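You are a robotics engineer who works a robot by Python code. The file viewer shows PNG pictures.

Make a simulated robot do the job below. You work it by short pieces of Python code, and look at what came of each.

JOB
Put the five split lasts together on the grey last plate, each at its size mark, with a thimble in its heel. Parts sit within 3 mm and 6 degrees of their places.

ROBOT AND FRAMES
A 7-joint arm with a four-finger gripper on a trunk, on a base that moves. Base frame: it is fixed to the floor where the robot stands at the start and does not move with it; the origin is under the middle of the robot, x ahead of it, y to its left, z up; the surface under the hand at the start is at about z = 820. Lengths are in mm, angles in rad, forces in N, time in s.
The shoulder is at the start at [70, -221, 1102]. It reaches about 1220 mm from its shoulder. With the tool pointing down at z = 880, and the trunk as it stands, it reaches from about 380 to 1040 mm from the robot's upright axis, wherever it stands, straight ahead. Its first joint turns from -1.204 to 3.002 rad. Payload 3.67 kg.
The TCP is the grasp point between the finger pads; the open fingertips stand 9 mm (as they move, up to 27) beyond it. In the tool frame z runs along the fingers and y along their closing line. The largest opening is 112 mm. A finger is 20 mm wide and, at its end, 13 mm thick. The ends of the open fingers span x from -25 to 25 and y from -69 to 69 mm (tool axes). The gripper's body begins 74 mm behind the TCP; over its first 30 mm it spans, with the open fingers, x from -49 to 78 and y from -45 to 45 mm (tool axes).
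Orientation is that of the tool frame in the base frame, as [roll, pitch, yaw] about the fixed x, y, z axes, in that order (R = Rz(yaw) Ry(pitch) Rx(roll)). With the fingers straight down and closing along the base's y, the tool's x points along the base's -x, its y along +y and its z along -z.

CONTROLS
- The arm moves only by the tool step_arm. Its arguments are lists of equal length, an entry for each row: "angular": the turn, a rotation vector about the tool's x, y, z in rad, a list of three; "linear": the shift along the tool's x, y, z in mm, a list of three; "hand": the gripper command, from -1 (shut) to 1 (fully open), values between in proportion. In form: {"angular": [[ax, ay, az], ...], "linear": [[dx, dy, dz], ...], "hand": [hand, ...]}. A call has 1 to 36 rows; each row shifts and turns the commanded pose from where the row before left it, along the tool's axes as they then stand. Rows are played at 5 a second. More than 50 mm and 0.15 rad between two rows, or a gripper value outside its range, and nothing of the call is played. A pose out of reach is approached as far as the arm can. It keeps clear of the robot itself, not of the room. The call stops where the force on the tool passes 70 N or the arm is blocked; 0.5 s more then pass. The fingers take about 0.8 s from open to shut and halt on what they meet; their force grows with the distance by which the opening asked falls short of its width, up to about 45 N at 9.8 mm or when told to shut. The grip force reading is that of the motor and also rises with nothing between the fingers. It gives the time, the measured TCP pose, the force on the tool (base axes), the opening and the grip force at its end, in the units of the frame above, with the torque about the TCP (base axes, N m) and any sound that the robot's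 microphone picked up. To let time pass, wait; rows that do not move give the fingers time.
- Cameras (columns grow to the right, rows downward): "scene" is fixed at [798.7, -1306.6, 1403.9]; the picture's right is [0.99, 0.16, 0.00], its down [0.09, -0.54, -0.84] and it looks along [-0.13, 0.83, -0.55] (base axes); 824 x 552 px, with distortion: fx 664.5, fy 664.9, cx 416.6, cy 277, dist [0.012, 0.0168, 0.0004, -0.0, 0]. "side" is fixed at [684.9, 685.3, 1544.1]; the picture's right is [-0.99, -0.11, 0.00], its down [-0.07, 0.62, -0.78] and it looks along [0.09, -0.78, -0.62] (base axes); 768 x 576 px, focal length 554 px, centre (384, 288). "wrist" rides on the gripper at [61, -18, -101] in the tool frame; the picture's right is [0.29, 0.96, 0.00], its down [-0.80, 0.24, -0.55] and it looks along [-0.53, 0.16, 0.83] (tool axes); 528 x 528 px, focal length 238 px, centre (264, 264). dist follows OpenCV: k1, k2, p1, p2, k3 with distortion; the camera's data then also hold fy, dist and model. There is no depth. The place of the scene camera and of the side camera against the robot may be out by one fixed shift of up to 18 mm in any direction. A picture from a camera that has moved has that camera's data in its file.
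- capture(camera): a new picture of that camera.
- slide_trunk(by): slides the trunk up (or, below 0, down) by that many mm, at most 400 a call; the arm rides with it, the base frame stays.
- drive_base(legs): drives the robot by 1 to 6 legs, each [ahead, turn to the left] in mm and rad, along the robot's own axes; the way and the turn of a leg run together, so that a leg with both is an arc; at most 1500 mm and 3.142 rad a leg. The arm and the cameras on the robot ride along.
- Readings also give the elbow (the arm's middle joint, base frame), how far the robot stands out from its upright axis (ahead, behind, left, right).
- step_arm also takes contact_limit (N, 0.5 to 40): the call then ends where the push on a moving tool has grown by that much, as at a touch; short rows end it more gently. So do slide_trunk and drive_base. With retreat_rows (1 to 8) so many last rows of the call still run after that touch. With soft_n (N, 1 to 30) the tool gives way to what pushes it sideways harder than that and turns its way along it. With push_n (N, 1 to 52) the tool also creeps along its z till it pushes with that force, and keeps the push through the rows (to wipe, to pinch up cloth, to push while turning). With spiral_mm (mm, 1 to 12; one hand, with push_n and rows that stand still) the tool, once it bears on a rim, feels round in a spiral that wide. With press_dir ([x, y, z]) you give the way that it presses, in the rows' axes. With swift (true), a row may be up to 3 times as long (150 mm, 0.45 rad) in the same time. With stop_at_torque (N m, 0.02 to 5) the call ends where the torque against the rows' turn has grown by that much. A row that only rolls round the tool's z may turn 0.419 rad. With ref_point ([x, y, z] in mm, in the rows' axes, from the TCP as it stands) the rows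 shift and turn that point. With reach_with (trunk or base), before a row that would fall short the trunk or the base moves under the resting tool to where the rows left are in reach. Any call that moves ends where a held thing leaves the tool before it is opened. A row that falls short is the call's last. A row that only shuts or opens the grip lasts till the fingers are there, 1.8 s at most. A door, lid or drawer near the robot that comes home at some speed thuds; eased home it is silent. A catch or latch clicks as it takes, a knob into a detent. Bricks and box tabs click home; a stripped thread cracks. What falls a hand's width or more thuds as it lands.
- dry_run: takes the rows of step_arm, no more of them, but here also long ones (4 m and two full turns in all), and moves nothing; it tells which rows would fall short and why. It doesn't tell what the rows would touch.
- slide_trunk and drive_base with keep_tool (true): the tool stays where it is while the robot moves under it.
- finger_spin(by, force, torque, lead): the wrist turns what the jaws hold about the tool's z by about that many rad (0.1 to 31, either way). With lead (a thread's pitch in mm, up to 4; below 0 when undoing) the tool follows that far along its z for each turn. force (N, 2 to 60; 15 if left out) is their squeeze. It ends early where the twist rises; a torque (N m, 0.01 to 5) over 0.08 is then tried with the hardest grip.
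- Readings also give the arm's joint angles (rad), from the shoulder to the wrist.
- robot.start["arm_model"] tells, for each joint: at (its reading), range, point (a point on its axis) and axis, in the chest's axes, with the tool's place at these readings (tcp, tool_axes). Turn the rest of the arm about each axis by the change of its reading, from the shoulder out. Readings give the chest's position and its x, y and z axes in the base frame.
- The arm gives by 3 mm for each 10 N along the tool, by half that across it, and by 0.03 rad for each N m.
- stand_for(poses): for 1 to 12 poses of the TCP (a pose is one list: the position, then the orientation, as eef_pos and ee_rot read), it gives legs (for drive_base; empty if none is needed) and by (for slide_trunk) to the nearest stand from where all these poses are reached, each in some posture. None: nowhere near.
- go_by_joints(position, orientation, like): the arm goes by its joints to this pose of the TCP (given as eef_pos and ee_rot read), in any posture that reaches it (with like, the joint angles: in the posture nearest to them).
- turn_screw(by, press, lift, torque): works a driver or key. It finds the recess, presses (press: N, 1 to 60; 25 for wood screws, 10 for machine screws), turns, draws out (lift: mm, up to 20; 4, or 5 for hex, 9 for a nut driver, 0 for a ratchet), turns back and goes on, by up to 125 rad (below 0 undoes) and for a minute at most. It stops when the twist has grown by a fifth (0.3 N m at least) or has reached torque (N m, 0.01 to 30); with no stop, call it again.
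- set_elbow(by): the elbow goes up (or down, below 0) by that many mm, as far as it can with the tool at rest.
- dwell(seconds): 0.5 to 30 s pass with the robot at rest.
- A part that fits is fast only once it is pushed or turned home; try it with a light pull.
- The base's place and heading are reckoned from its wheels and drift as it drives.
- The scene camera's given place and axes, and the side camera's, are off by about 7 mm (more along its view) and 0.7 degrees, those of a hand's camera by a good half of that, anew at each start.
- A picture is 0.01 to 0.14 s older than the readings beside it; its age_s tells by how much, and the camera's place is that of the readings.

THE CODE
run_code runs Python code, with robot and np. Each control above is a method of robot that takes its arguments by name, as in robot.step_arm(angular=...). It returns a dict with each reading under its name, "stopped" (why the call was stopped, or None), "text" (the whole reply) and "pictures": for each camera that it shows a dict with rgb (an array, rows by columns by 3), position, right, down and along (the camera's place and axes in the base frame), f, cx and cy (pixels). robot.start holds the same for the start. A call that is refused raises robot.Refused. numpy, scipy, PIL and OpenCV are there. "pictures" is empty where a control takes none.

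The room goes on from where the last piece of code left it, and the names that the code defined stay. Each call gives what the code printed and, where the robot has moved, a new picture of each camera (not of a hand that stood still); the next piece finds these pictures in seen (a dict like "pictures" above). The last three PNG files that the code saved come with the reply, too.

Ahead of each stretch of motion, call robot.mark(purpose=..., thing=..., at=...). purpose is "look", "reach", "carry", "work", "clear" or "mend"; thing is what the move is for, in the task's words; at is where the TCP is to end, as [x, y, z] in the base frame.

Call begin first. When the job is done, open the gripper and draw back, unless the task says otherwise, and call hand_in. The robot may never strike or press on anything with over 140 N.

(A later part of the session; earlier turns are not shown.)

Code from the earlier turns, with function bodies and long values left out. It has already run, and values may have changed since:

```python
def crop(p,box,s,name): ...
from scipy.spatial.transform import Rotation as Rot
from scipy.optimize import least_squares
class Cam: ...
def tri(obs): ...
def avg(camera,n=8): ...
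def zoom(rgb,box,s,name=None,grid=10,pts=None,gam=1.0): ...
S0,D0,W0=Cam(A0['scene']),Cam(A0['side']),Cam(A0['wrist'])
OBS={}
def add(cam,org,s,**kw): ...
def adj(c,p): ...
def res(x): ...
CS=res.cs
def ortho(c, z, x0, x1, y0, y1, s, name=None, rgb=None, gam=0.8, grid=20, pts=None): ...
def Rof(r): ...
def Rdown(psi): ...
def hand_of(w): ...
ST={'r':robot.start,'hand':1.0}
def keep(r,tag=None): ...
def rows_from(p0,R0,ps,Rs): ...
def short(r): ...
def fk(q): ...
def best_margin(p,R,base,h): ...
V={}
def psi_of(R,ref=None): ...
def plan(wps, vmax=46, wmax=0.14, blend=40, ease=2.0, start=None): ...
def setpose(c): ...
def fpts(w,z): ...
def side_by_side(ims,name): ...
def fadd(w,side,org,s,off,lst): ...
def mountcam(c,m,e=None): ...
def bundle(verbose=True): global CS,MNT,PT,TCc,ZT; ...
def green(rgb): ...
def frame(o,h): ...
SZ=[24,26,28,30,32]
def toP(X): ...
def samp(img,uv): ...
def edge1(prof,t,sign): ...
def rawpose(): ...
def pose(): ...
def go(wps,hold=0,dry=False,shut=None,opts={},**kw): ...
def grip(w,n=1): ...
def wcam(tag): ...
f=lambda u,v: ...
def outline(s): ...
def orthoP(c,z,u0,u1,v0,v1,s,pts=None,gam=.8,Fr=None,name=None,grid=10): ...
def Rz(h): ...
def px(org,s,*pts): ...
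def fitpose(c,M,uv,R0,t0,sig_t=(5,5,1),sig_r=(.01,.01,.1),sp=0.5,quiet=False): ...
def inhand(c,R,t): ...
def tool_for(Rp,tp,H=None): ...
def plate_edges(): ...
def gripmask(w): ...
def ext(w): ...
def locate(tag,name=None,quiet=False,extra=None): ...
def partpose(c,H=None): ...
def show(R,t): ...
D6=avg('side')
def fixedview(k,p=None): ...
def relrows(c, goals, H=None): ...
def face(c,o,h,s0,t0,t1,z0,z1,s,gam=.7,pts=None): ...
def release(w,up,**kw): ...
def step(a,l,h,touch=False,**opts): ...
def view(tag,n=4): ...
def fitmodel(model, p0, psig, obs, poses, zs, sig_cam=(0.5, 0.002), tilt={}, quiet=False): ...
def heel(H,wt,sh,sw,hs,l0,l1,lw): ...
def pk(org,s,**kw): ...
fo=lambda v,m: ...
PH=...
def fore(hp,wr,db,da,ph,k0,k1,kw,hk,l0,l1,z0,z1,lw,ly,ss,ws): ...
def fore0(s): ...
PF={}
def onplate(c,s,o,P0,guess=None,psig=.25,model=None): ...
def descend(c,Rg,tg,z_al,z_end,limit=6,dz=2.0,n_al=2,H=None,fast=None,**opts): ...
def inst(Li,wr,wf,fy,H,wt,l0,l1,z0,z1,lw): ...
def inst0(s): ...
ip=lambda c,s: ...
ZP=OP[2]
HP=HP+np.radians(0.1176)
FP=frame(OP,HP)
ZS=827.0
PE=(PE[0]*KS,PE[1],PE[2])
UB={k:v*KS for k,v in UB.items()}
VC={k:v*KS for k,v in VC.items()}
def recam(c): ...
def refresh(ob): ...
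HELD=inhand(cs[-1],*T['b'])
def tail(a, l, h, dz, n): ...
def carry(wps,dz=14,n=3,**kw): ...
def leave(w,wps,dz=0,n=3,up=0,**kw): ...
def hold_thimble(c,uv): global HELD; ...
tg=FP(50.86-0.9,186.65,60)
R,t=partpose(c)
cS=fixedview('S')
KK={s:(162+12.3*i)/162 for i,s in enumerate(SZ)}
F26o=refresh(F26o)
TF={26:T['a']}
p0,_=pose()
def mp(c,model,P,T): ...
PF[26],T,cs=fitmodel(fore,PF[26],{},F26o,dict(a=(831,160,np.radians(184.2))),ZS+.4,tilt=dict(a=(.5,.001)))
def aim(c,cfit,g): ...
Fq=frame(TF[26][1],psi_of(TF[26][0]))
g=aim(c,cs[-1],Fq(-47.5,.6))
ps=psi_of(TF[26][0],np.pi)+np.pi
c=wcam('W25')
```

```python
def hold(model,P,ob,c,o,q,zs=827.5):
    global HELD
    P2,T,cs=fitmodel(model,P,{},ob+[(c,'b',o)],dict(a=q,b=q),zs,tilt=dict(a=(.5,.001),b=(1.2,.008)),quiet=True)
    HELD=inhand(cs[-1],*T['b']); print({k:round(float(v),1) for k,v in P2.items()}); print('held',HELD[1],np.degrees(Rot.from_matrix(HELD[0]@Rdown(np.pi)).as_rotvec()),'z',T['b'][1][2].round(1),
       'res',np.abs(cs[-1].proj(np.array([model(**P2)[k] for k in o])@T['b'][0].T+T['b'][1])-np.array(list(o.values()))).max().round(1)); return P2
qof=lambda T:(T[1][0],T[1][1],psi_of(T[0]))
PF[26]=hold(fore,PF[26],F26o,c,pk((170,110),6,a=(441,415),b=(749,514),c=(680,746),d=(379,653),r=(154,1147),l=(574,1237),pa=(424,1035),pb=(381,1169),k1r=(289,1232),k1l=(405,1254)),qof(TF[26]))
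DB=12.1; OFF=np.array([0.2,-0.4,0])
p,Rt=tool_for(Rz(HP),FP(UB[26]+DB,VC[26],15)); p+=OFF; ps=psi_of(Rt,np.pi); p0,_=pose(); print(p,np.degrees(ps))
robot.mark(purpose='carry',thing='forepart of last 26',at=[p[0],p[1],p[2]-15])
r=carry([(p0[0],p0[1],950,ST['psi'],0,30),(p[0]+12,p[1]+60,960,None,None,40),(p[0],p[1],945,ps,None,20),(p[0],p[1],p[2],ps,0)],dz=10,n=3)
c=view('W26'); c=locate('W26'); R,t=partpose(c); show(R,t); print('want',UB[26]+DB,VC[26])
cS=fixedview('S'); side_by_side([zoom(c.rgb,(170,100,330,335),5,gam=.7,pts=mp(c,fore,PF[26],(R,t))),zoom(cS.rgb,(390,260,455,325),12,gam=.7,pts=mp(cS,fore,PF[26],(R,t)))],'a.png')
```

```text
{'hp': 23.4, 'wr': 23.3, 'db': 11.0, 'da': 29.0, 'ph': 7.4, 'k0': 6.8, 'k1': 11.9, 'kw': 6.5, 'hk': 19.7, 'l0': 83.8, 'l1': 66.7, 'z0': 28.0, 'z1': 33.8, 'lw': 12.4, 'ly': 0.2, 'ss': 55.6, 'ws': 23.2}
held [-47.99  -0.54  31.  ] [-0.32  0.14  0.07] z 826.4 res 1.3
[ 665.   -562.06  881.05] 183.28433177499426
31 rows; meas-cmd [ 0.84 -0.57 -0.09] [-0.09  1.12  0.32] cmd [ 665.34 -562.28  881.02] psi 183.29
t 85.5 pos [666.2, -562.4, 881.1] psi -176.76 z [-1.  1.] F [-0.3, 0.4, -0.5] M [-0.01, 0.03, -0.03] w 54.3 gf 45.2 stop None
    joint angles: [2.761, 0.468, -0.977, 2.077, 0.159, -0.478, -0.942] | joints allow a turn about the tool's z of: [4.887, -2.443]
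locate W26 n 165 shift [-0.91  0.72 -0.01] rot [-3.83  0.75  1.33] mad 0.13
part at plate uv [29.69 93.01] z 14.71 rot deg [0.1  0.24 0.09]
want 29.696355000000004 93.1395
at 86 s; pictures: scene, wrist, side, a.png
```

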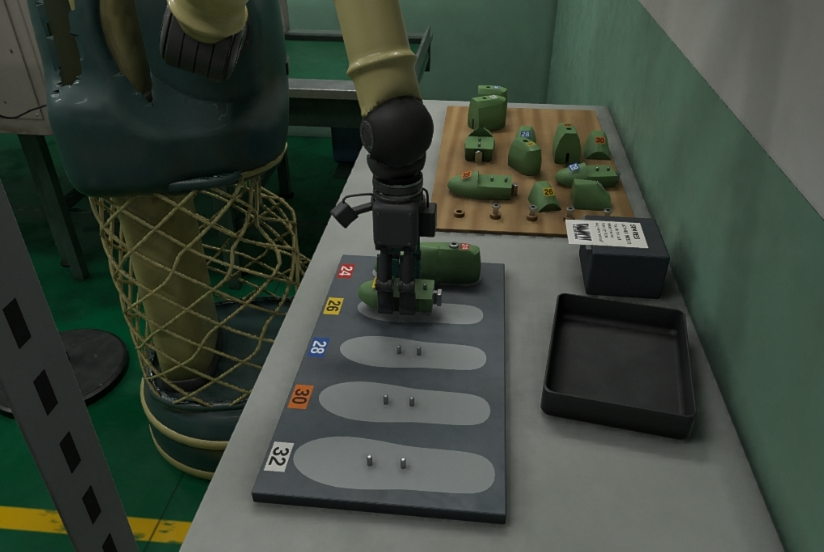

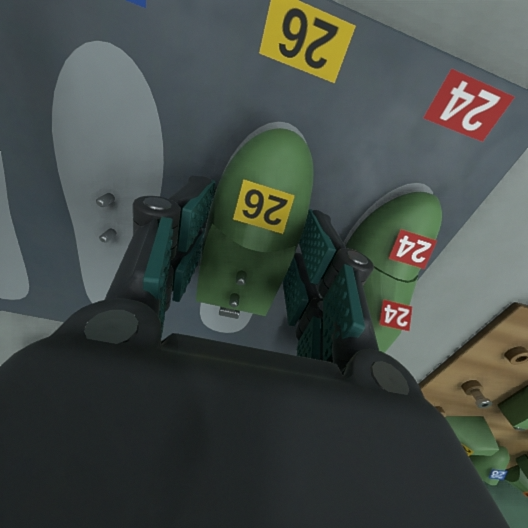

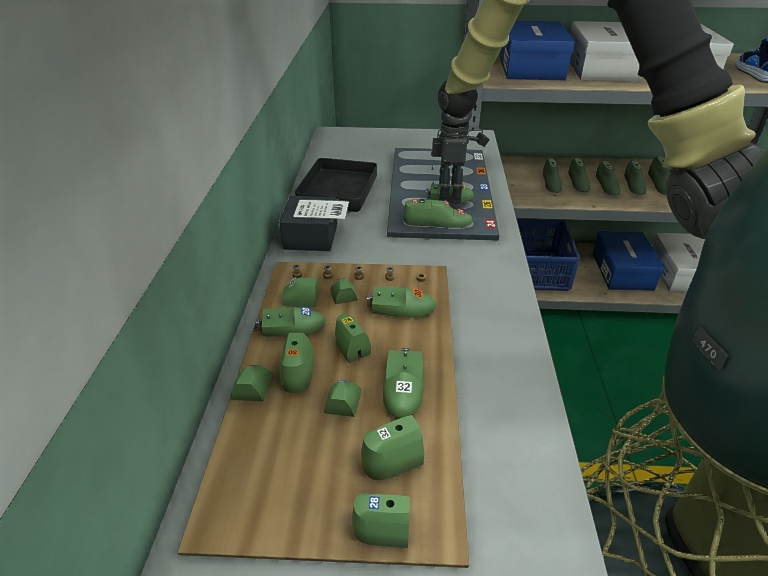

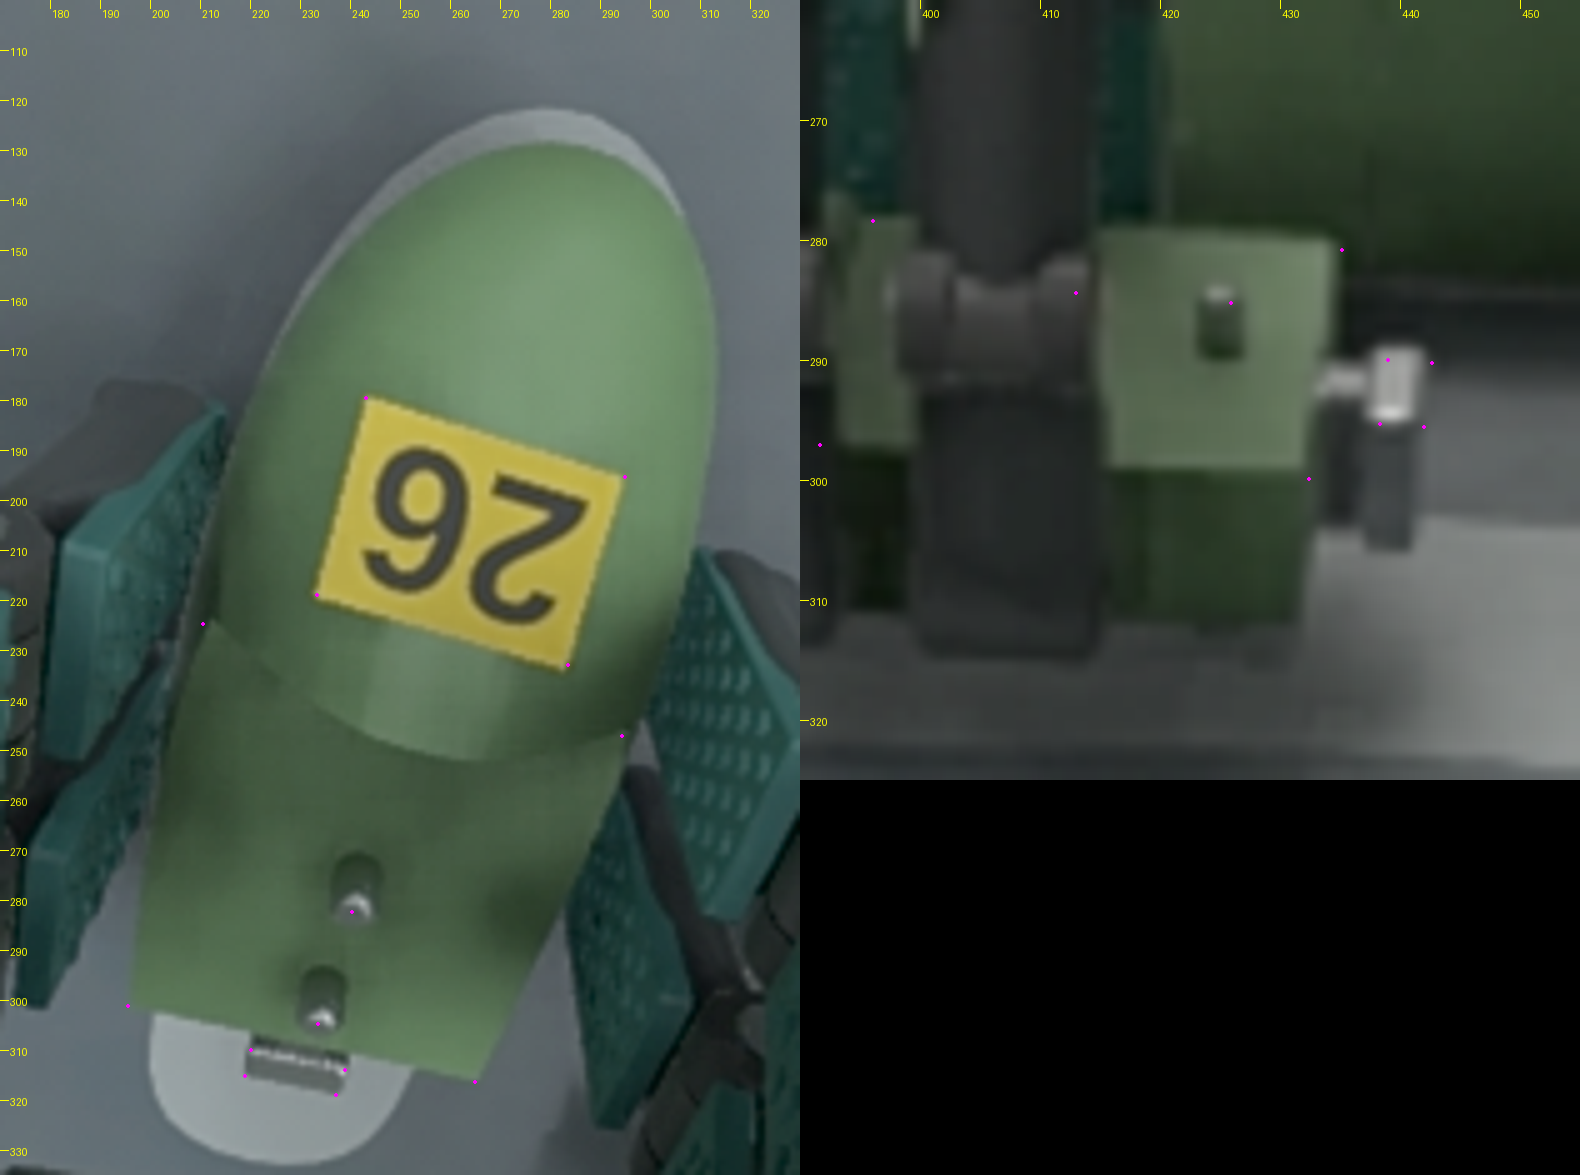

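```python
def fit_fixed(c0):
    G=c0.rgb.astype(float).mean(-1); P,N,K=PE; I=[];U=[]; t=np.linspace(-4,4,61)
    for i in np.where(K==0)[0]:
        uv=c0.proj(FP(P[i,0]+N[i,0]*t,P[i,1]+N[i,1]*t,0*t)); tt=edge1(samp(G,uv),t,-1); I.append(i); U.append(c0.proj(FP(*(P[i]+N[i]*tt),0)))
    I=np.array(I);U=np.array(U)
    def res(x): d=((toP(adj(c0,x).onz(U,ZP))-P[I])*N[I]).sum(1); res.d=d; return np.r_[d/.4,x[:3]/1.,x[3:]/.001]
    x=least_squares(res,np.zeros(6),x_scale=[1,1,1,.001,.001,.001],loss='cauchy').x; res(x); print(x[:3],x[3:]*1000,np.median(np.abs(res.d))); return adj(c0,x)
SP=fit_fixed(CS['S']); print(SP.proj(FP(UB[26],VC[26],0)),OBS['p26b']['S'],CS['S'].proj(FP(UB[26],VC[26],0)))
def sview():
    c=SP.copy(); c.rgb=avg('scene')['rgb']; return c
def joint(c,cS,model,P,ow,os_):
    global HELD
    R,t=partpose(c); M=model(**P)
    def res(x):
        Rr=Rot.from_rotvec(x[3:]).as_matrix()@R; f=lambda cc,o:(cc.proj(np.array([M[k] for k in o])@Rr.T+t+x[:3])-np.array(list(o.values()))).ravel()
        res.r=(f(c,ow),f(cS,os_)); return np.r_[res.r[0]/.4,res.r[1]/.35,x[:3]/2,x[3:]/.006]
    x=least_squares(res,np.zeros(6),x_scale=[1,1,1,.01,.01,.01],loss='soft_l1').x; res(x); print('joint',x[:3],np.degrees(x[3:]),[np.abs(r).max().round(1) for r in res.r])
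    HELD=inhand(c,Rot.from_rotvec(x[3:]).as_matrix()@R,t+x[:3]); show(*partpose(c)); print('held',HELD[1])
ow=pk((170,110),6,a=(441,415),b=(749,514),c=(680,746),d=(379,653),r=(154,1147),l=(574,1237),pa=(424,1035),pb=(381,1169),k1r=(289,1232),k1l=(405,1254))
joint(c,sview(),fore,PF[26],ow,pk((390-800/12,260),12,l=(1336,238),r=(1306,469),pb=(1219,291),k1l=(1424,347),k1r=(1414,420),k0r=(1364,418),k0l=(1371,346)))
```

```text
[ 1.45 -0.24 -3.45] [3.09 1.83 1.54] 0.17229651979728172
[425.19 311.83] [424.86 311.57] [424.82 311.77]
joint [-1.41 -0.03  1.19] [0.12 0.84 0.01] [np.float64(1.4), np.float64(1.0)]
part at plate uv [28.27 93.06] z 15.90 rot deg [0.27 1.07 0.1 ]
held [-46.57  -0.49  29.82]
at 86 s; pictures: none, as the robot has not moved
```

```python
HELD=(Rot.from_rotvec(np.radians([-0.32,0.14,0.07])).as_matrix()@Rdown(np.pi).T,HELD[1])
def sview():
    c=CS['S'].copy(); c.rgb=avg('scene')['rgb']; return c
r=descend(c,Rz(HP),FP(UB[26]+11.9,VC[26],0),13,-3.5,fast=(8,3,3))
c=view('W27'); c=locate('W27'); R,t=partpose(c); show(R,t)
cS=sview(); side_by_side([zoom(c.rgb,(170,100,330,335),4,gam=.7,pts=mp(c,fore,PF[26],(R,t))),zoom(cS.rgb,(350,270,455,335),9,gam=.7,pts=mp(cS,fore,PF[26],(R,t)))],'a.png')
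```

```text
correction [ 1.22  0.15 -2.9 ] [-0.09 -0.25 -0.08]
10 rows; meas-cmd [-0.95 -0.27  4.95] [1.71 2.92 1.53] cmd [ 665.5  -562.22  866.38] psi 183.27
t 88.2 pos [665.4, -562.4, 866.2] psi -176.76 z [1. 1.] F [0.1, 0.1, -1.1] M [0.01, 0.0, 0.01] w 54.3 gf 44.4 stop stopped in row 10: the force on the tool changed by as much as was asked; the commanded pose now lies on the row's line, as far along as the tool got
    joint angles: [2.745, 0.492, -0.965, 2.075, 0.157, -0.452, -0.941] | joints allow a turn about the tool's z of: [4.887, -2.618] | stopped in row 10: the force on the tool changed by as much as was asked; the commanded pose now lies on the row's line, as far along as the tool got
height over seat by readings 1.3
locate W27 n 123 shift [ 0.09  0.02 -0.6 ] rot [-1.02 -1.32  2.  ] mad 0.12
part at plate uv [29.04 92.82] z 0.92 rot deg [ 0.25 -0.01  0.11]
at 88 s; pictures: scene, wrist, side, a.png
```

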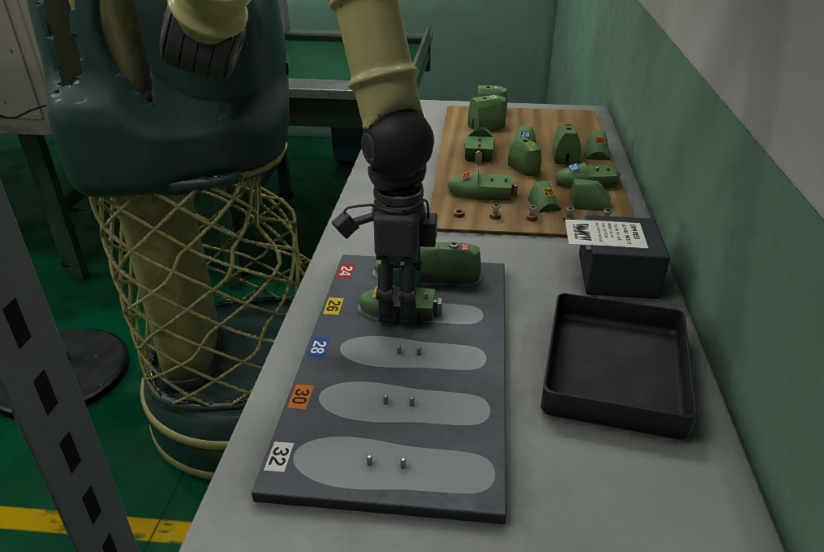

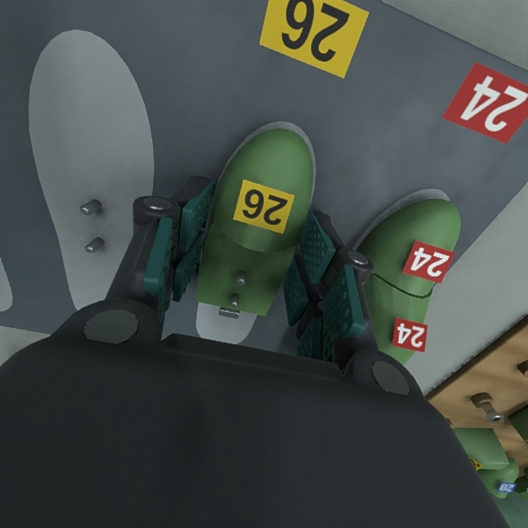

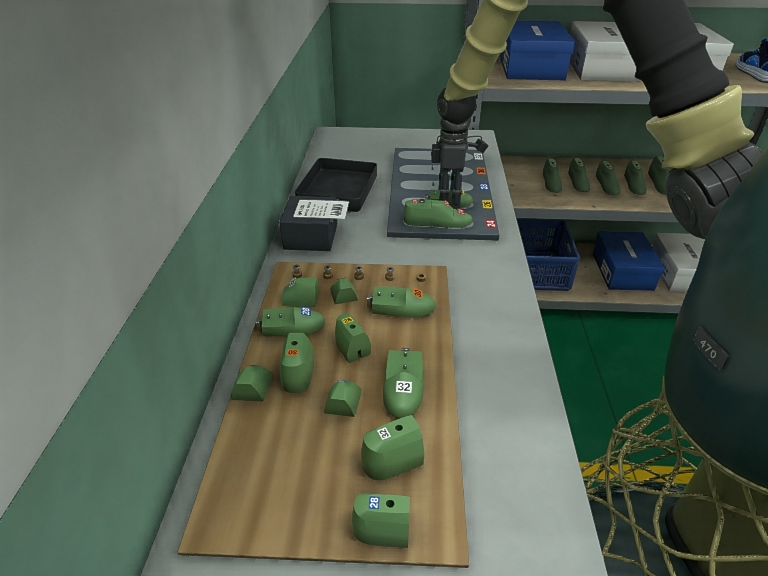

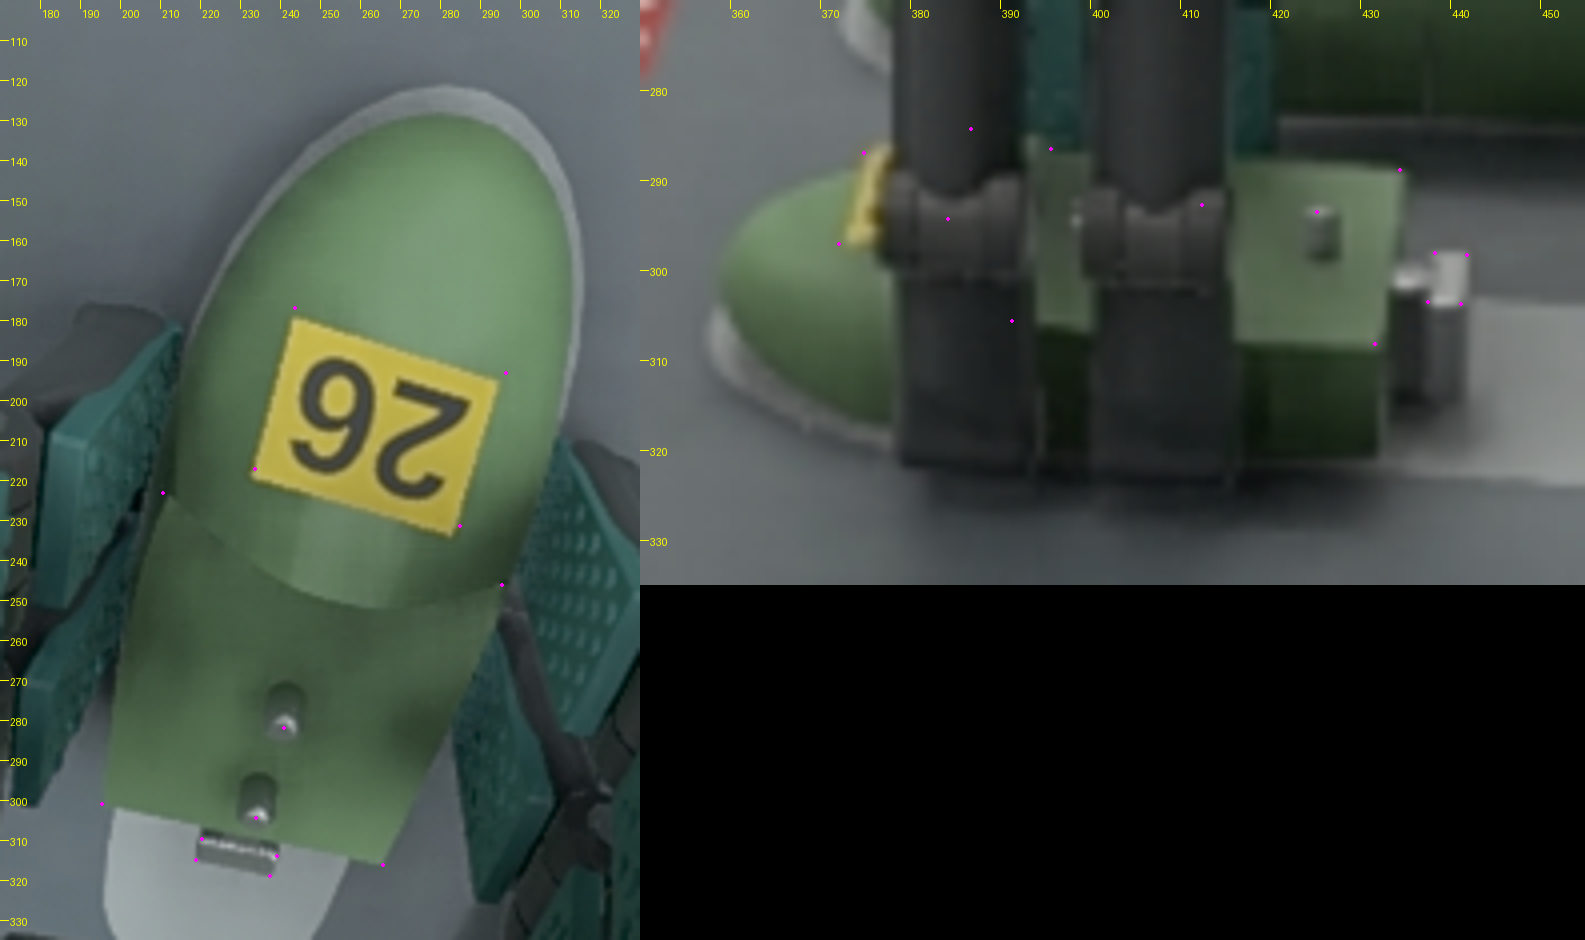

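```python
def heel0(s):
    k=KK[s]; return dict(H=55.5*k,wt=8.9*k,sh=20*k,sw=3.77,hs=21*k,l0=37.8*k-6.2,l1=37.8*k+6.2,lw=8.4)
HO={}; PHs={24:PH}; TH_={}
HO[26]=[(CS['W2'],'a',pk((60,20),5,r=(721,125),l=(762,314),h=(577,253),a=(468,189),b=(516,349),c=(426,365),d=(375,208))),
        (CS['D'],'a',pk((245,255),7,l=(761,568),r=(836,543),h=(753,500),d=(741,431),a=(765,456),b=(700,483),c=(676,457))),(CS['S'],'a',fo('S',dict(h='h26')))]
PHs[26],T,_=fitmodel(heel,heel0(26),dict(sw=.2,sh=1),HO[26],dict(a=(810,-5.5,np.radians(-54.3))),827.5,tilt=dict(a=(.5,.001))); TH_[26]=T['a']
Fq=frame(T['a'][1],psi_of(T['a'][0])); g=Fq(28); ps=psi_of(T['a'][0])+np.pi; p0,_=pose(); print(g,np.degrees(ps))
robot.mark(purpose='reach',thing='heel of last 26',at=[g[0],g[1],864])
r=leave(65,[(p0[0],p0[1],945,ST['psi'],65,25),(g[0]-8,g[1]-35,950,ps,57,30),(g[0],g[1],920,ps,56)],dz=8,n=2)
c=view('W28'); c=wcam('W28')
side_by_side([zoom(c.rgb,(190,130,330,300),7,gam=.7,pts=mp(c,heel,PHs[26],TH_[26])),zoom(sview().rgb,(350,270,490,335),4,gam=.7)],'a.png')
```

```text
{'H': 58.89, 'wt': 9.84, 'sh': 21.52, 'sw': 3.77, 'hs': 22.93, 'l0': 34.74, 'l1': 47.7, 'lw': 8.57}
a [809.53  -5.56 827.48] heading -53.67 tilt [-0. -0.]
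  view 0 shift [-0.29  0.07 -0.01] max res 0.4 {}
  view 1 shift [ 0.26 -0.05  0.09] max res 0.6 {}
  view 2 shift [ 0.02 -0.02 -0.06] max res 0.1 {}
[826.12 -28.11 827.48] 126.32668291818074
19 rows; meas-cmd [-0.2   0.63 -0.14] [1.19 3.29 2.59] cmd [826.04 -27.86 919.94] psi 126.39
t 92.7 pos [826.7, -27.2, 920.3] psi 126.51 z [-4.  1.] F [0.2, 0.0, -0.2] M [0.01, 0.03, -0.01] w 56.5 gf 0.0 stop None
    joint angles: [2.543, -0.23, -0.243, 2.004, 0.552, -0.658, 0.705] | joints allow a turn about the tool's z of: [0.0, -5.061]
at 93 s; pictures: scene, wrist, side, a.png
```

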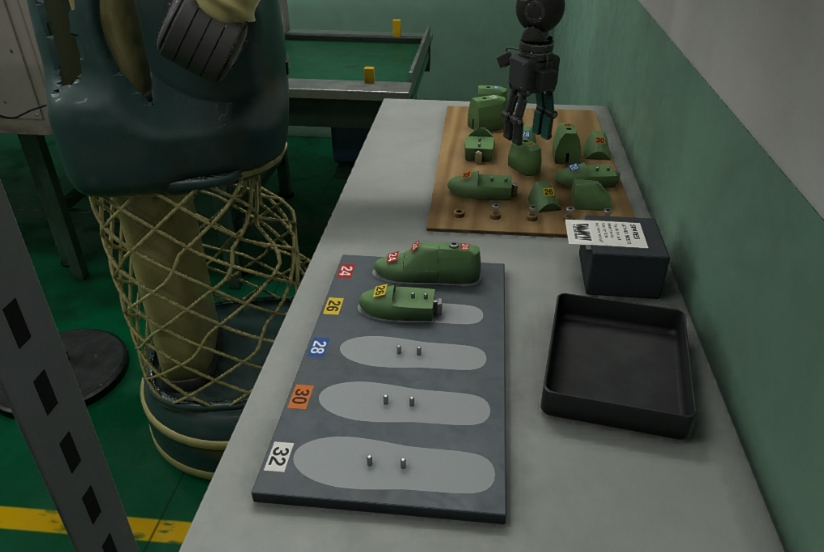

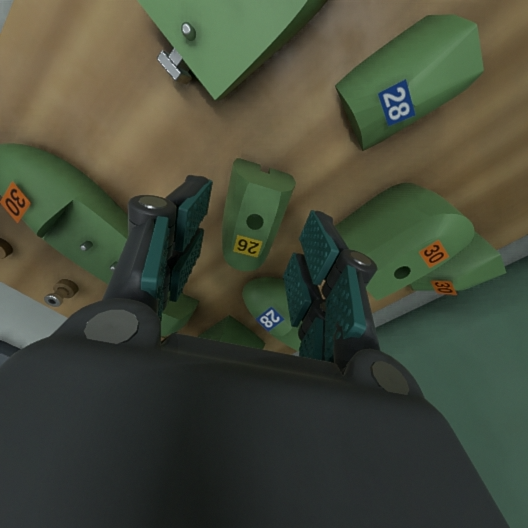

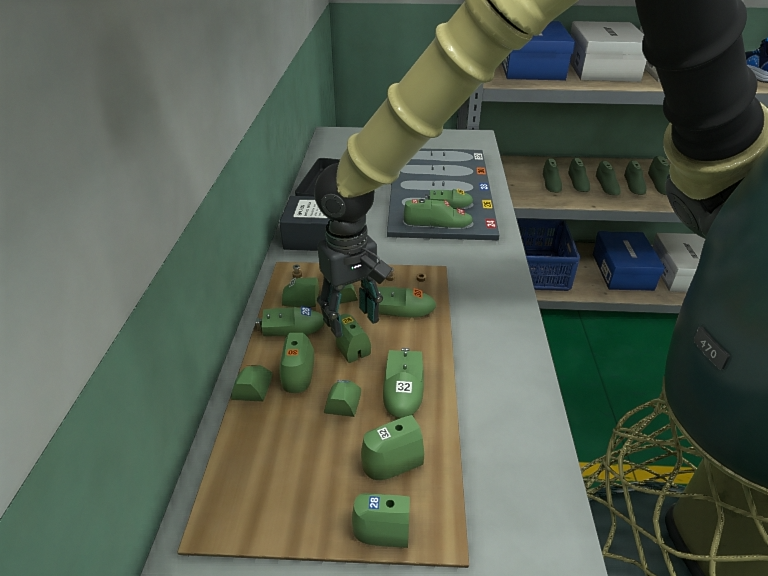

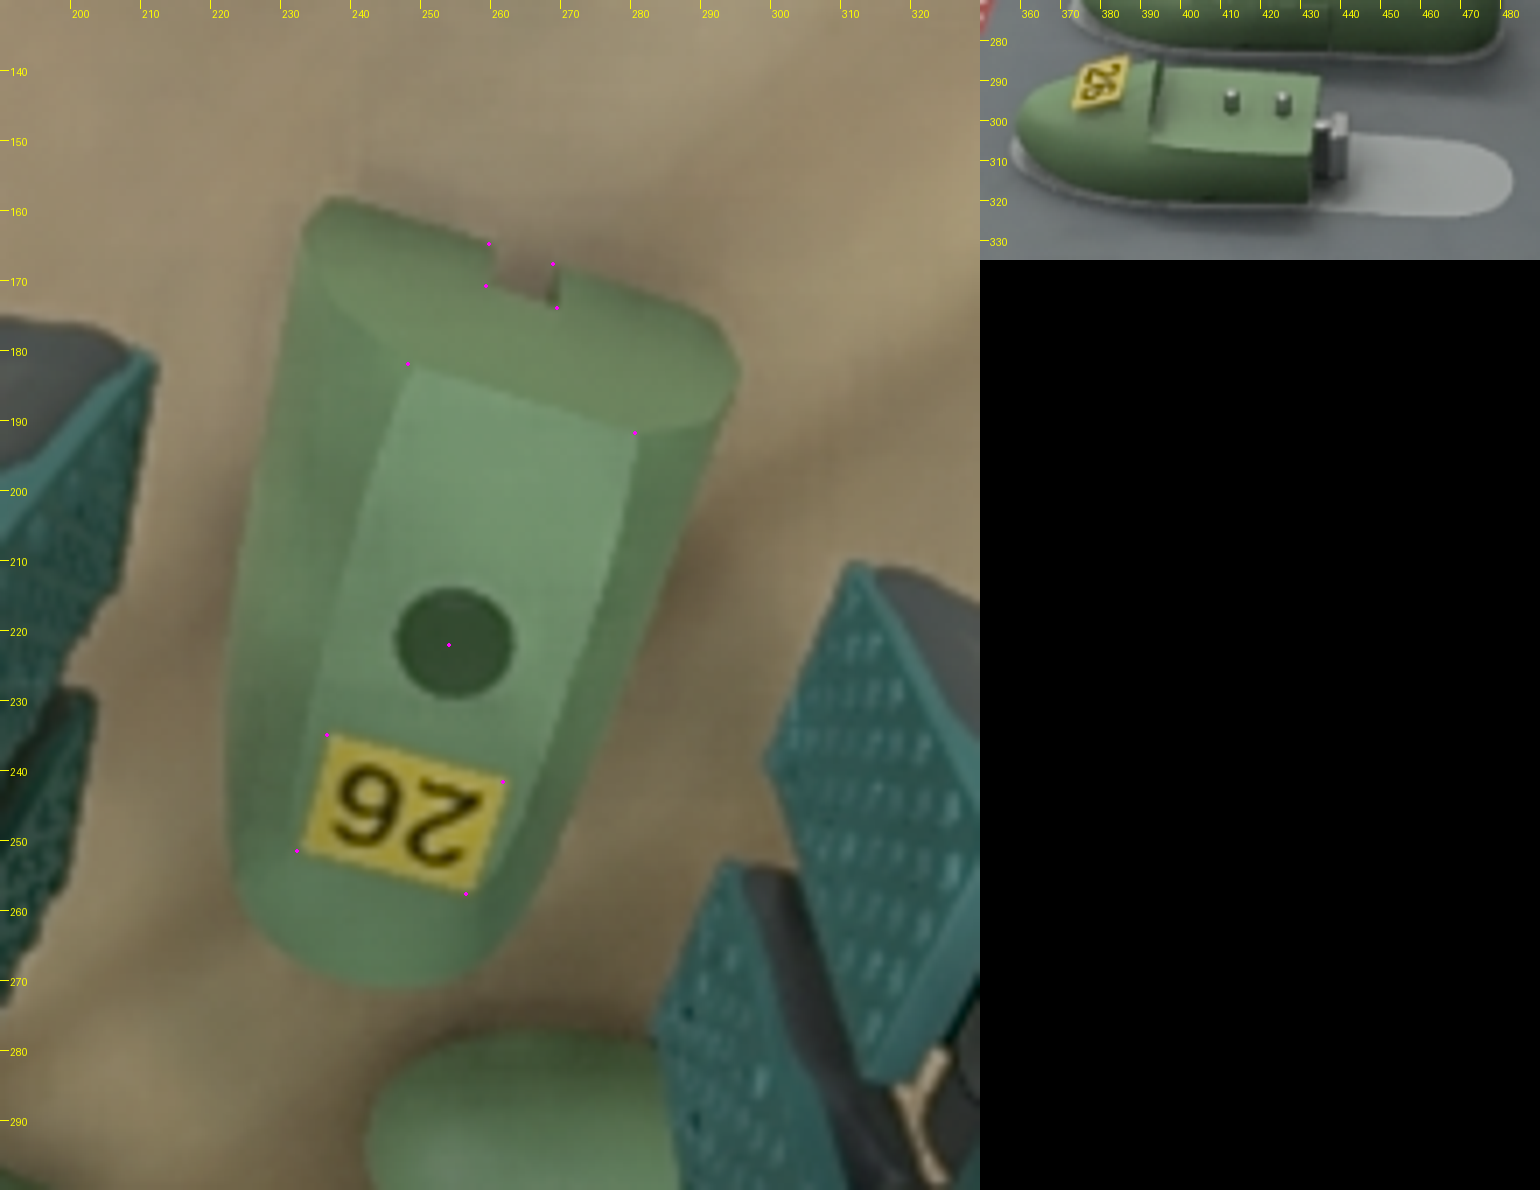

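```python
HO[26].append((c,'a',pk((190,130),7,sr=(495,245),sl=(560,265),ur=(492,286),ul=(560,307),r=(414,365),l=(640,434),h=(454,643),a=(331,733),b=(509,780),c=(472,891),d=(300,850))))
g=Fq(28,.3)
r=go([(g[0],g[1],905,ps,56,5),(g[0],g[1],864,ps,56)],vmax=10,ease=1,shut=0,opts=dict(contact_limit=6))
c=view('W29'); c=wcam('W29'); zoom(c.rgb,(180,150,330,335),7,'a.png',gam=.7,pts=mp(c,heel,PHs[26],TH_[26]))
Dn=avg('side')['rgb']; side_by_side([zoom(x,(315,370,375,425),9,gam=.7) for x in(D0.rgb,D6['rgb'],Dn)],'b.png')
```

```text
8 rows; meas-cmd [1.34 1.33 0.41] [ 2.31 -0.5  -1.71] cmd [826.9  -27.4  864.16] psi 126.29
t 96.2 pos [827.4, -26.5, 864.5] psi 126.22 z [1. 2.] F [-0.3, 0.3, 0.4] M [0.0, -0.01, 0.0] w 46.0 gf 44.5 stop None
    joint angles: [2.459, -0.201, -0.218, 2.005, 0.576, -0.559, 0.689] | joints allow a turn about the tool's z of: [0.349, -5.061]
at 96 s; pictures: scene, wrist, side, a.png, b.png
```

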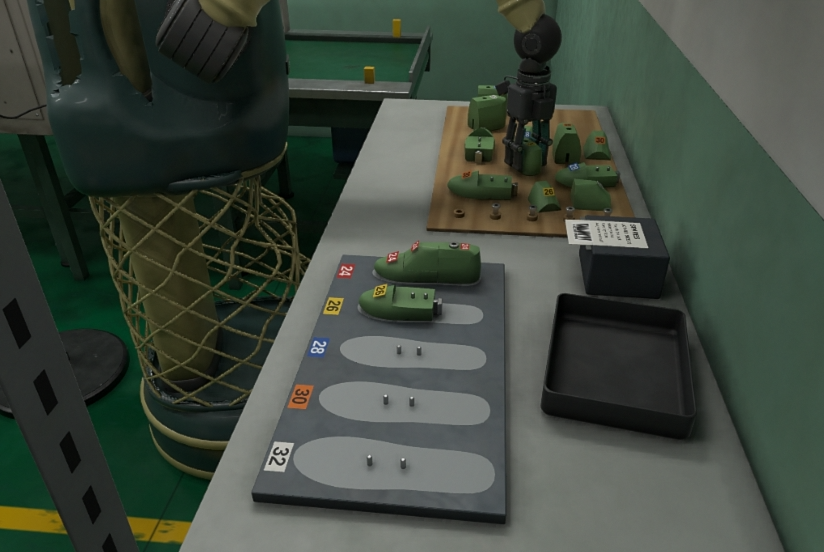

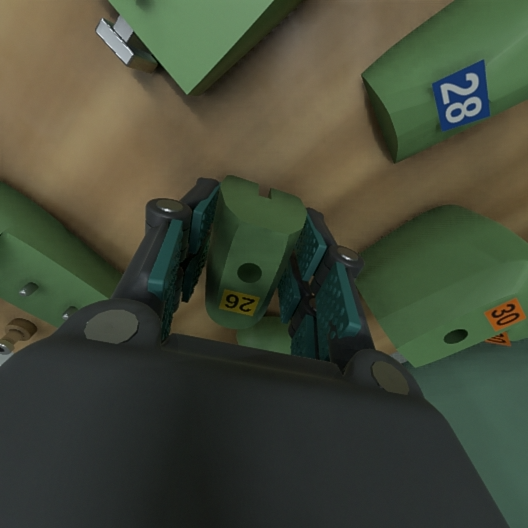

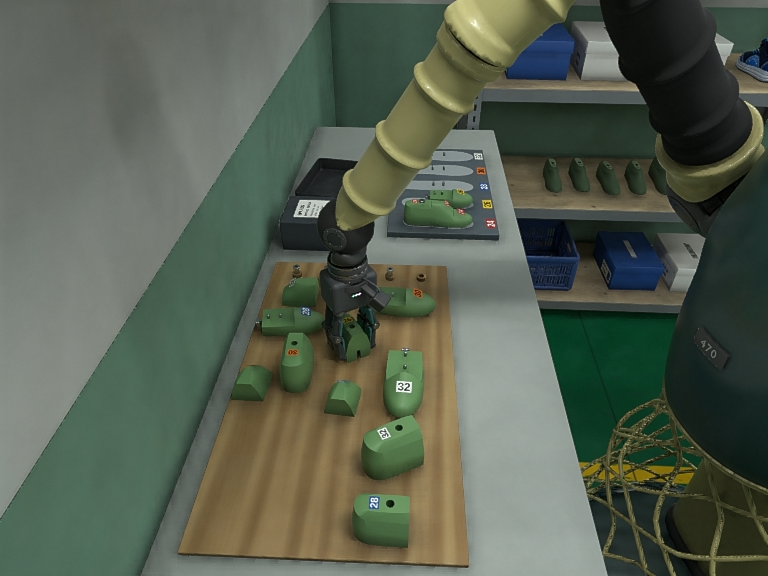

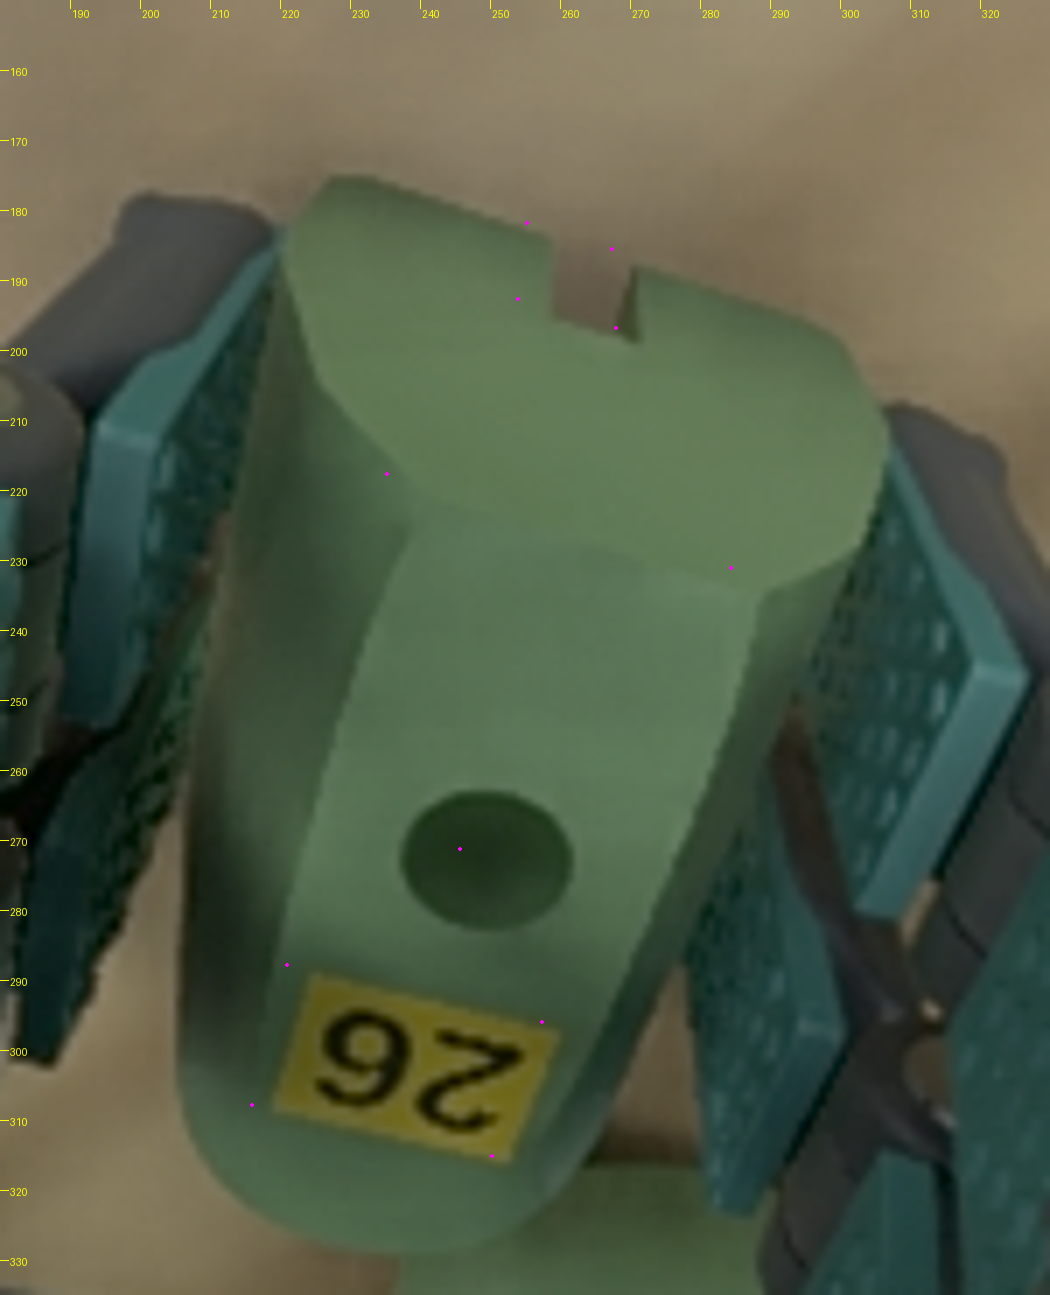

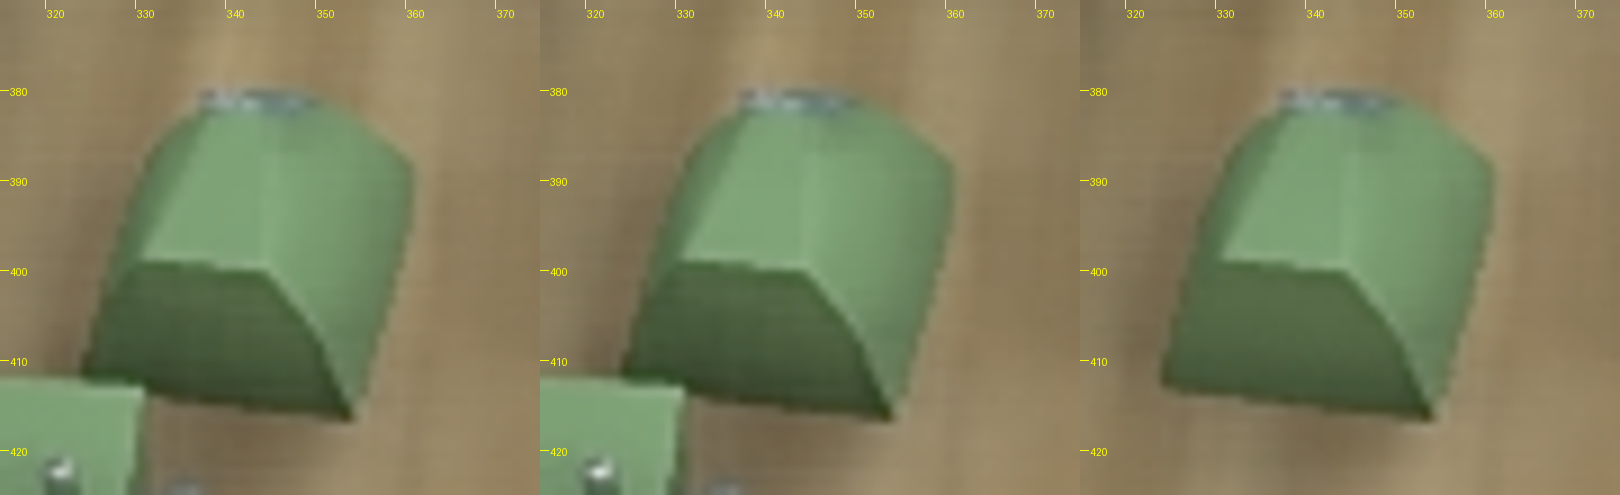

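```python
ow=pk((180,150),7,sr=(553,238),sl=(635,265),ur=(552,318),ul=(640,345),l=(762,600),h=(487,860),a=(312,972),b=(560,1029),c=(511,1164),d=(272,1106))
PHs[26]=hold(heel,PHs[26],HO[26],c,ow,qof(TH_[26]))
p,Rt=tool_for(Rz(HP),FP(29.4+.9,93.0,29)); p+=OFF; ps=psi_of(Rt,np.pi); p0,_=pose(); print(p,np.degrees(ps))
robot.mark(purpose='carry',thing='heel of last 26',at=[p[0],p[1],p[2]-29])
r=carry([(p0[0],p0[1],950,ST['psi'],0,30),(p[0]+6,p[1]+55,965,ps-.05,None,40),(p[0],p[1],950,ps,None,20),(p[0],p[1],p[2],ps,0)],dz=10,n=3)
c=view('W30'); c=locate('W30'); R,t=partpose(c); show(R,t)
Tg=(Rz(HP),FP(29.4,93,0)); zoom(c.rgb,(190,30,370,240),6,'a.png',gam=.7,pts=np.vstack([mp(c,heel,PHs[26],(R,t)),mp(c,fore,PF[26],Tg)]))
```

```text
{'H': 58.8, 'wt': 9.8, 'sh': 21.0, 'sw': 3.6, 'hs': 22.7, 'l0': 34.5, 'l1': 47.5, 'lw': 8.6}
held [26.78  0.23 37.71] [0.1  0.43 1.23] z 826.8 res 0.5
[ 740.08 -558.36  902.07] 184.4463266725997
20 rows; meas-cmd [-1.57 -1.25 -1.57] [-1.44 -2.32 -6.08] cmd [ 739.45 -558.86  901.45] psi 184.31
t 100.5 pos [738.9, -559.3, 900.6] psi -175.84 z [ 2. -0.] F [-0.4, 1.0, -1.2] M [0.01, -0.02, -0.01] w 46.0 gf 44.9 stop None
    joint angles: [2.779, 0.513, -0.855, 1.943, -0.061, -0.579, -0.681] | joints allow a turn about the tool's z of: [4.712, -2.618]
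locate W30 n 70 shift [-0.23  0.68  0.95] rot [-0.24 -1.2  -1.35] mad 0.14
part at plate uv [28.46 92.15] z 28.51 rot deg [-0.18  0.28 -0.32]
at 101 s; pictures: scene, wrist, side, a.png
```

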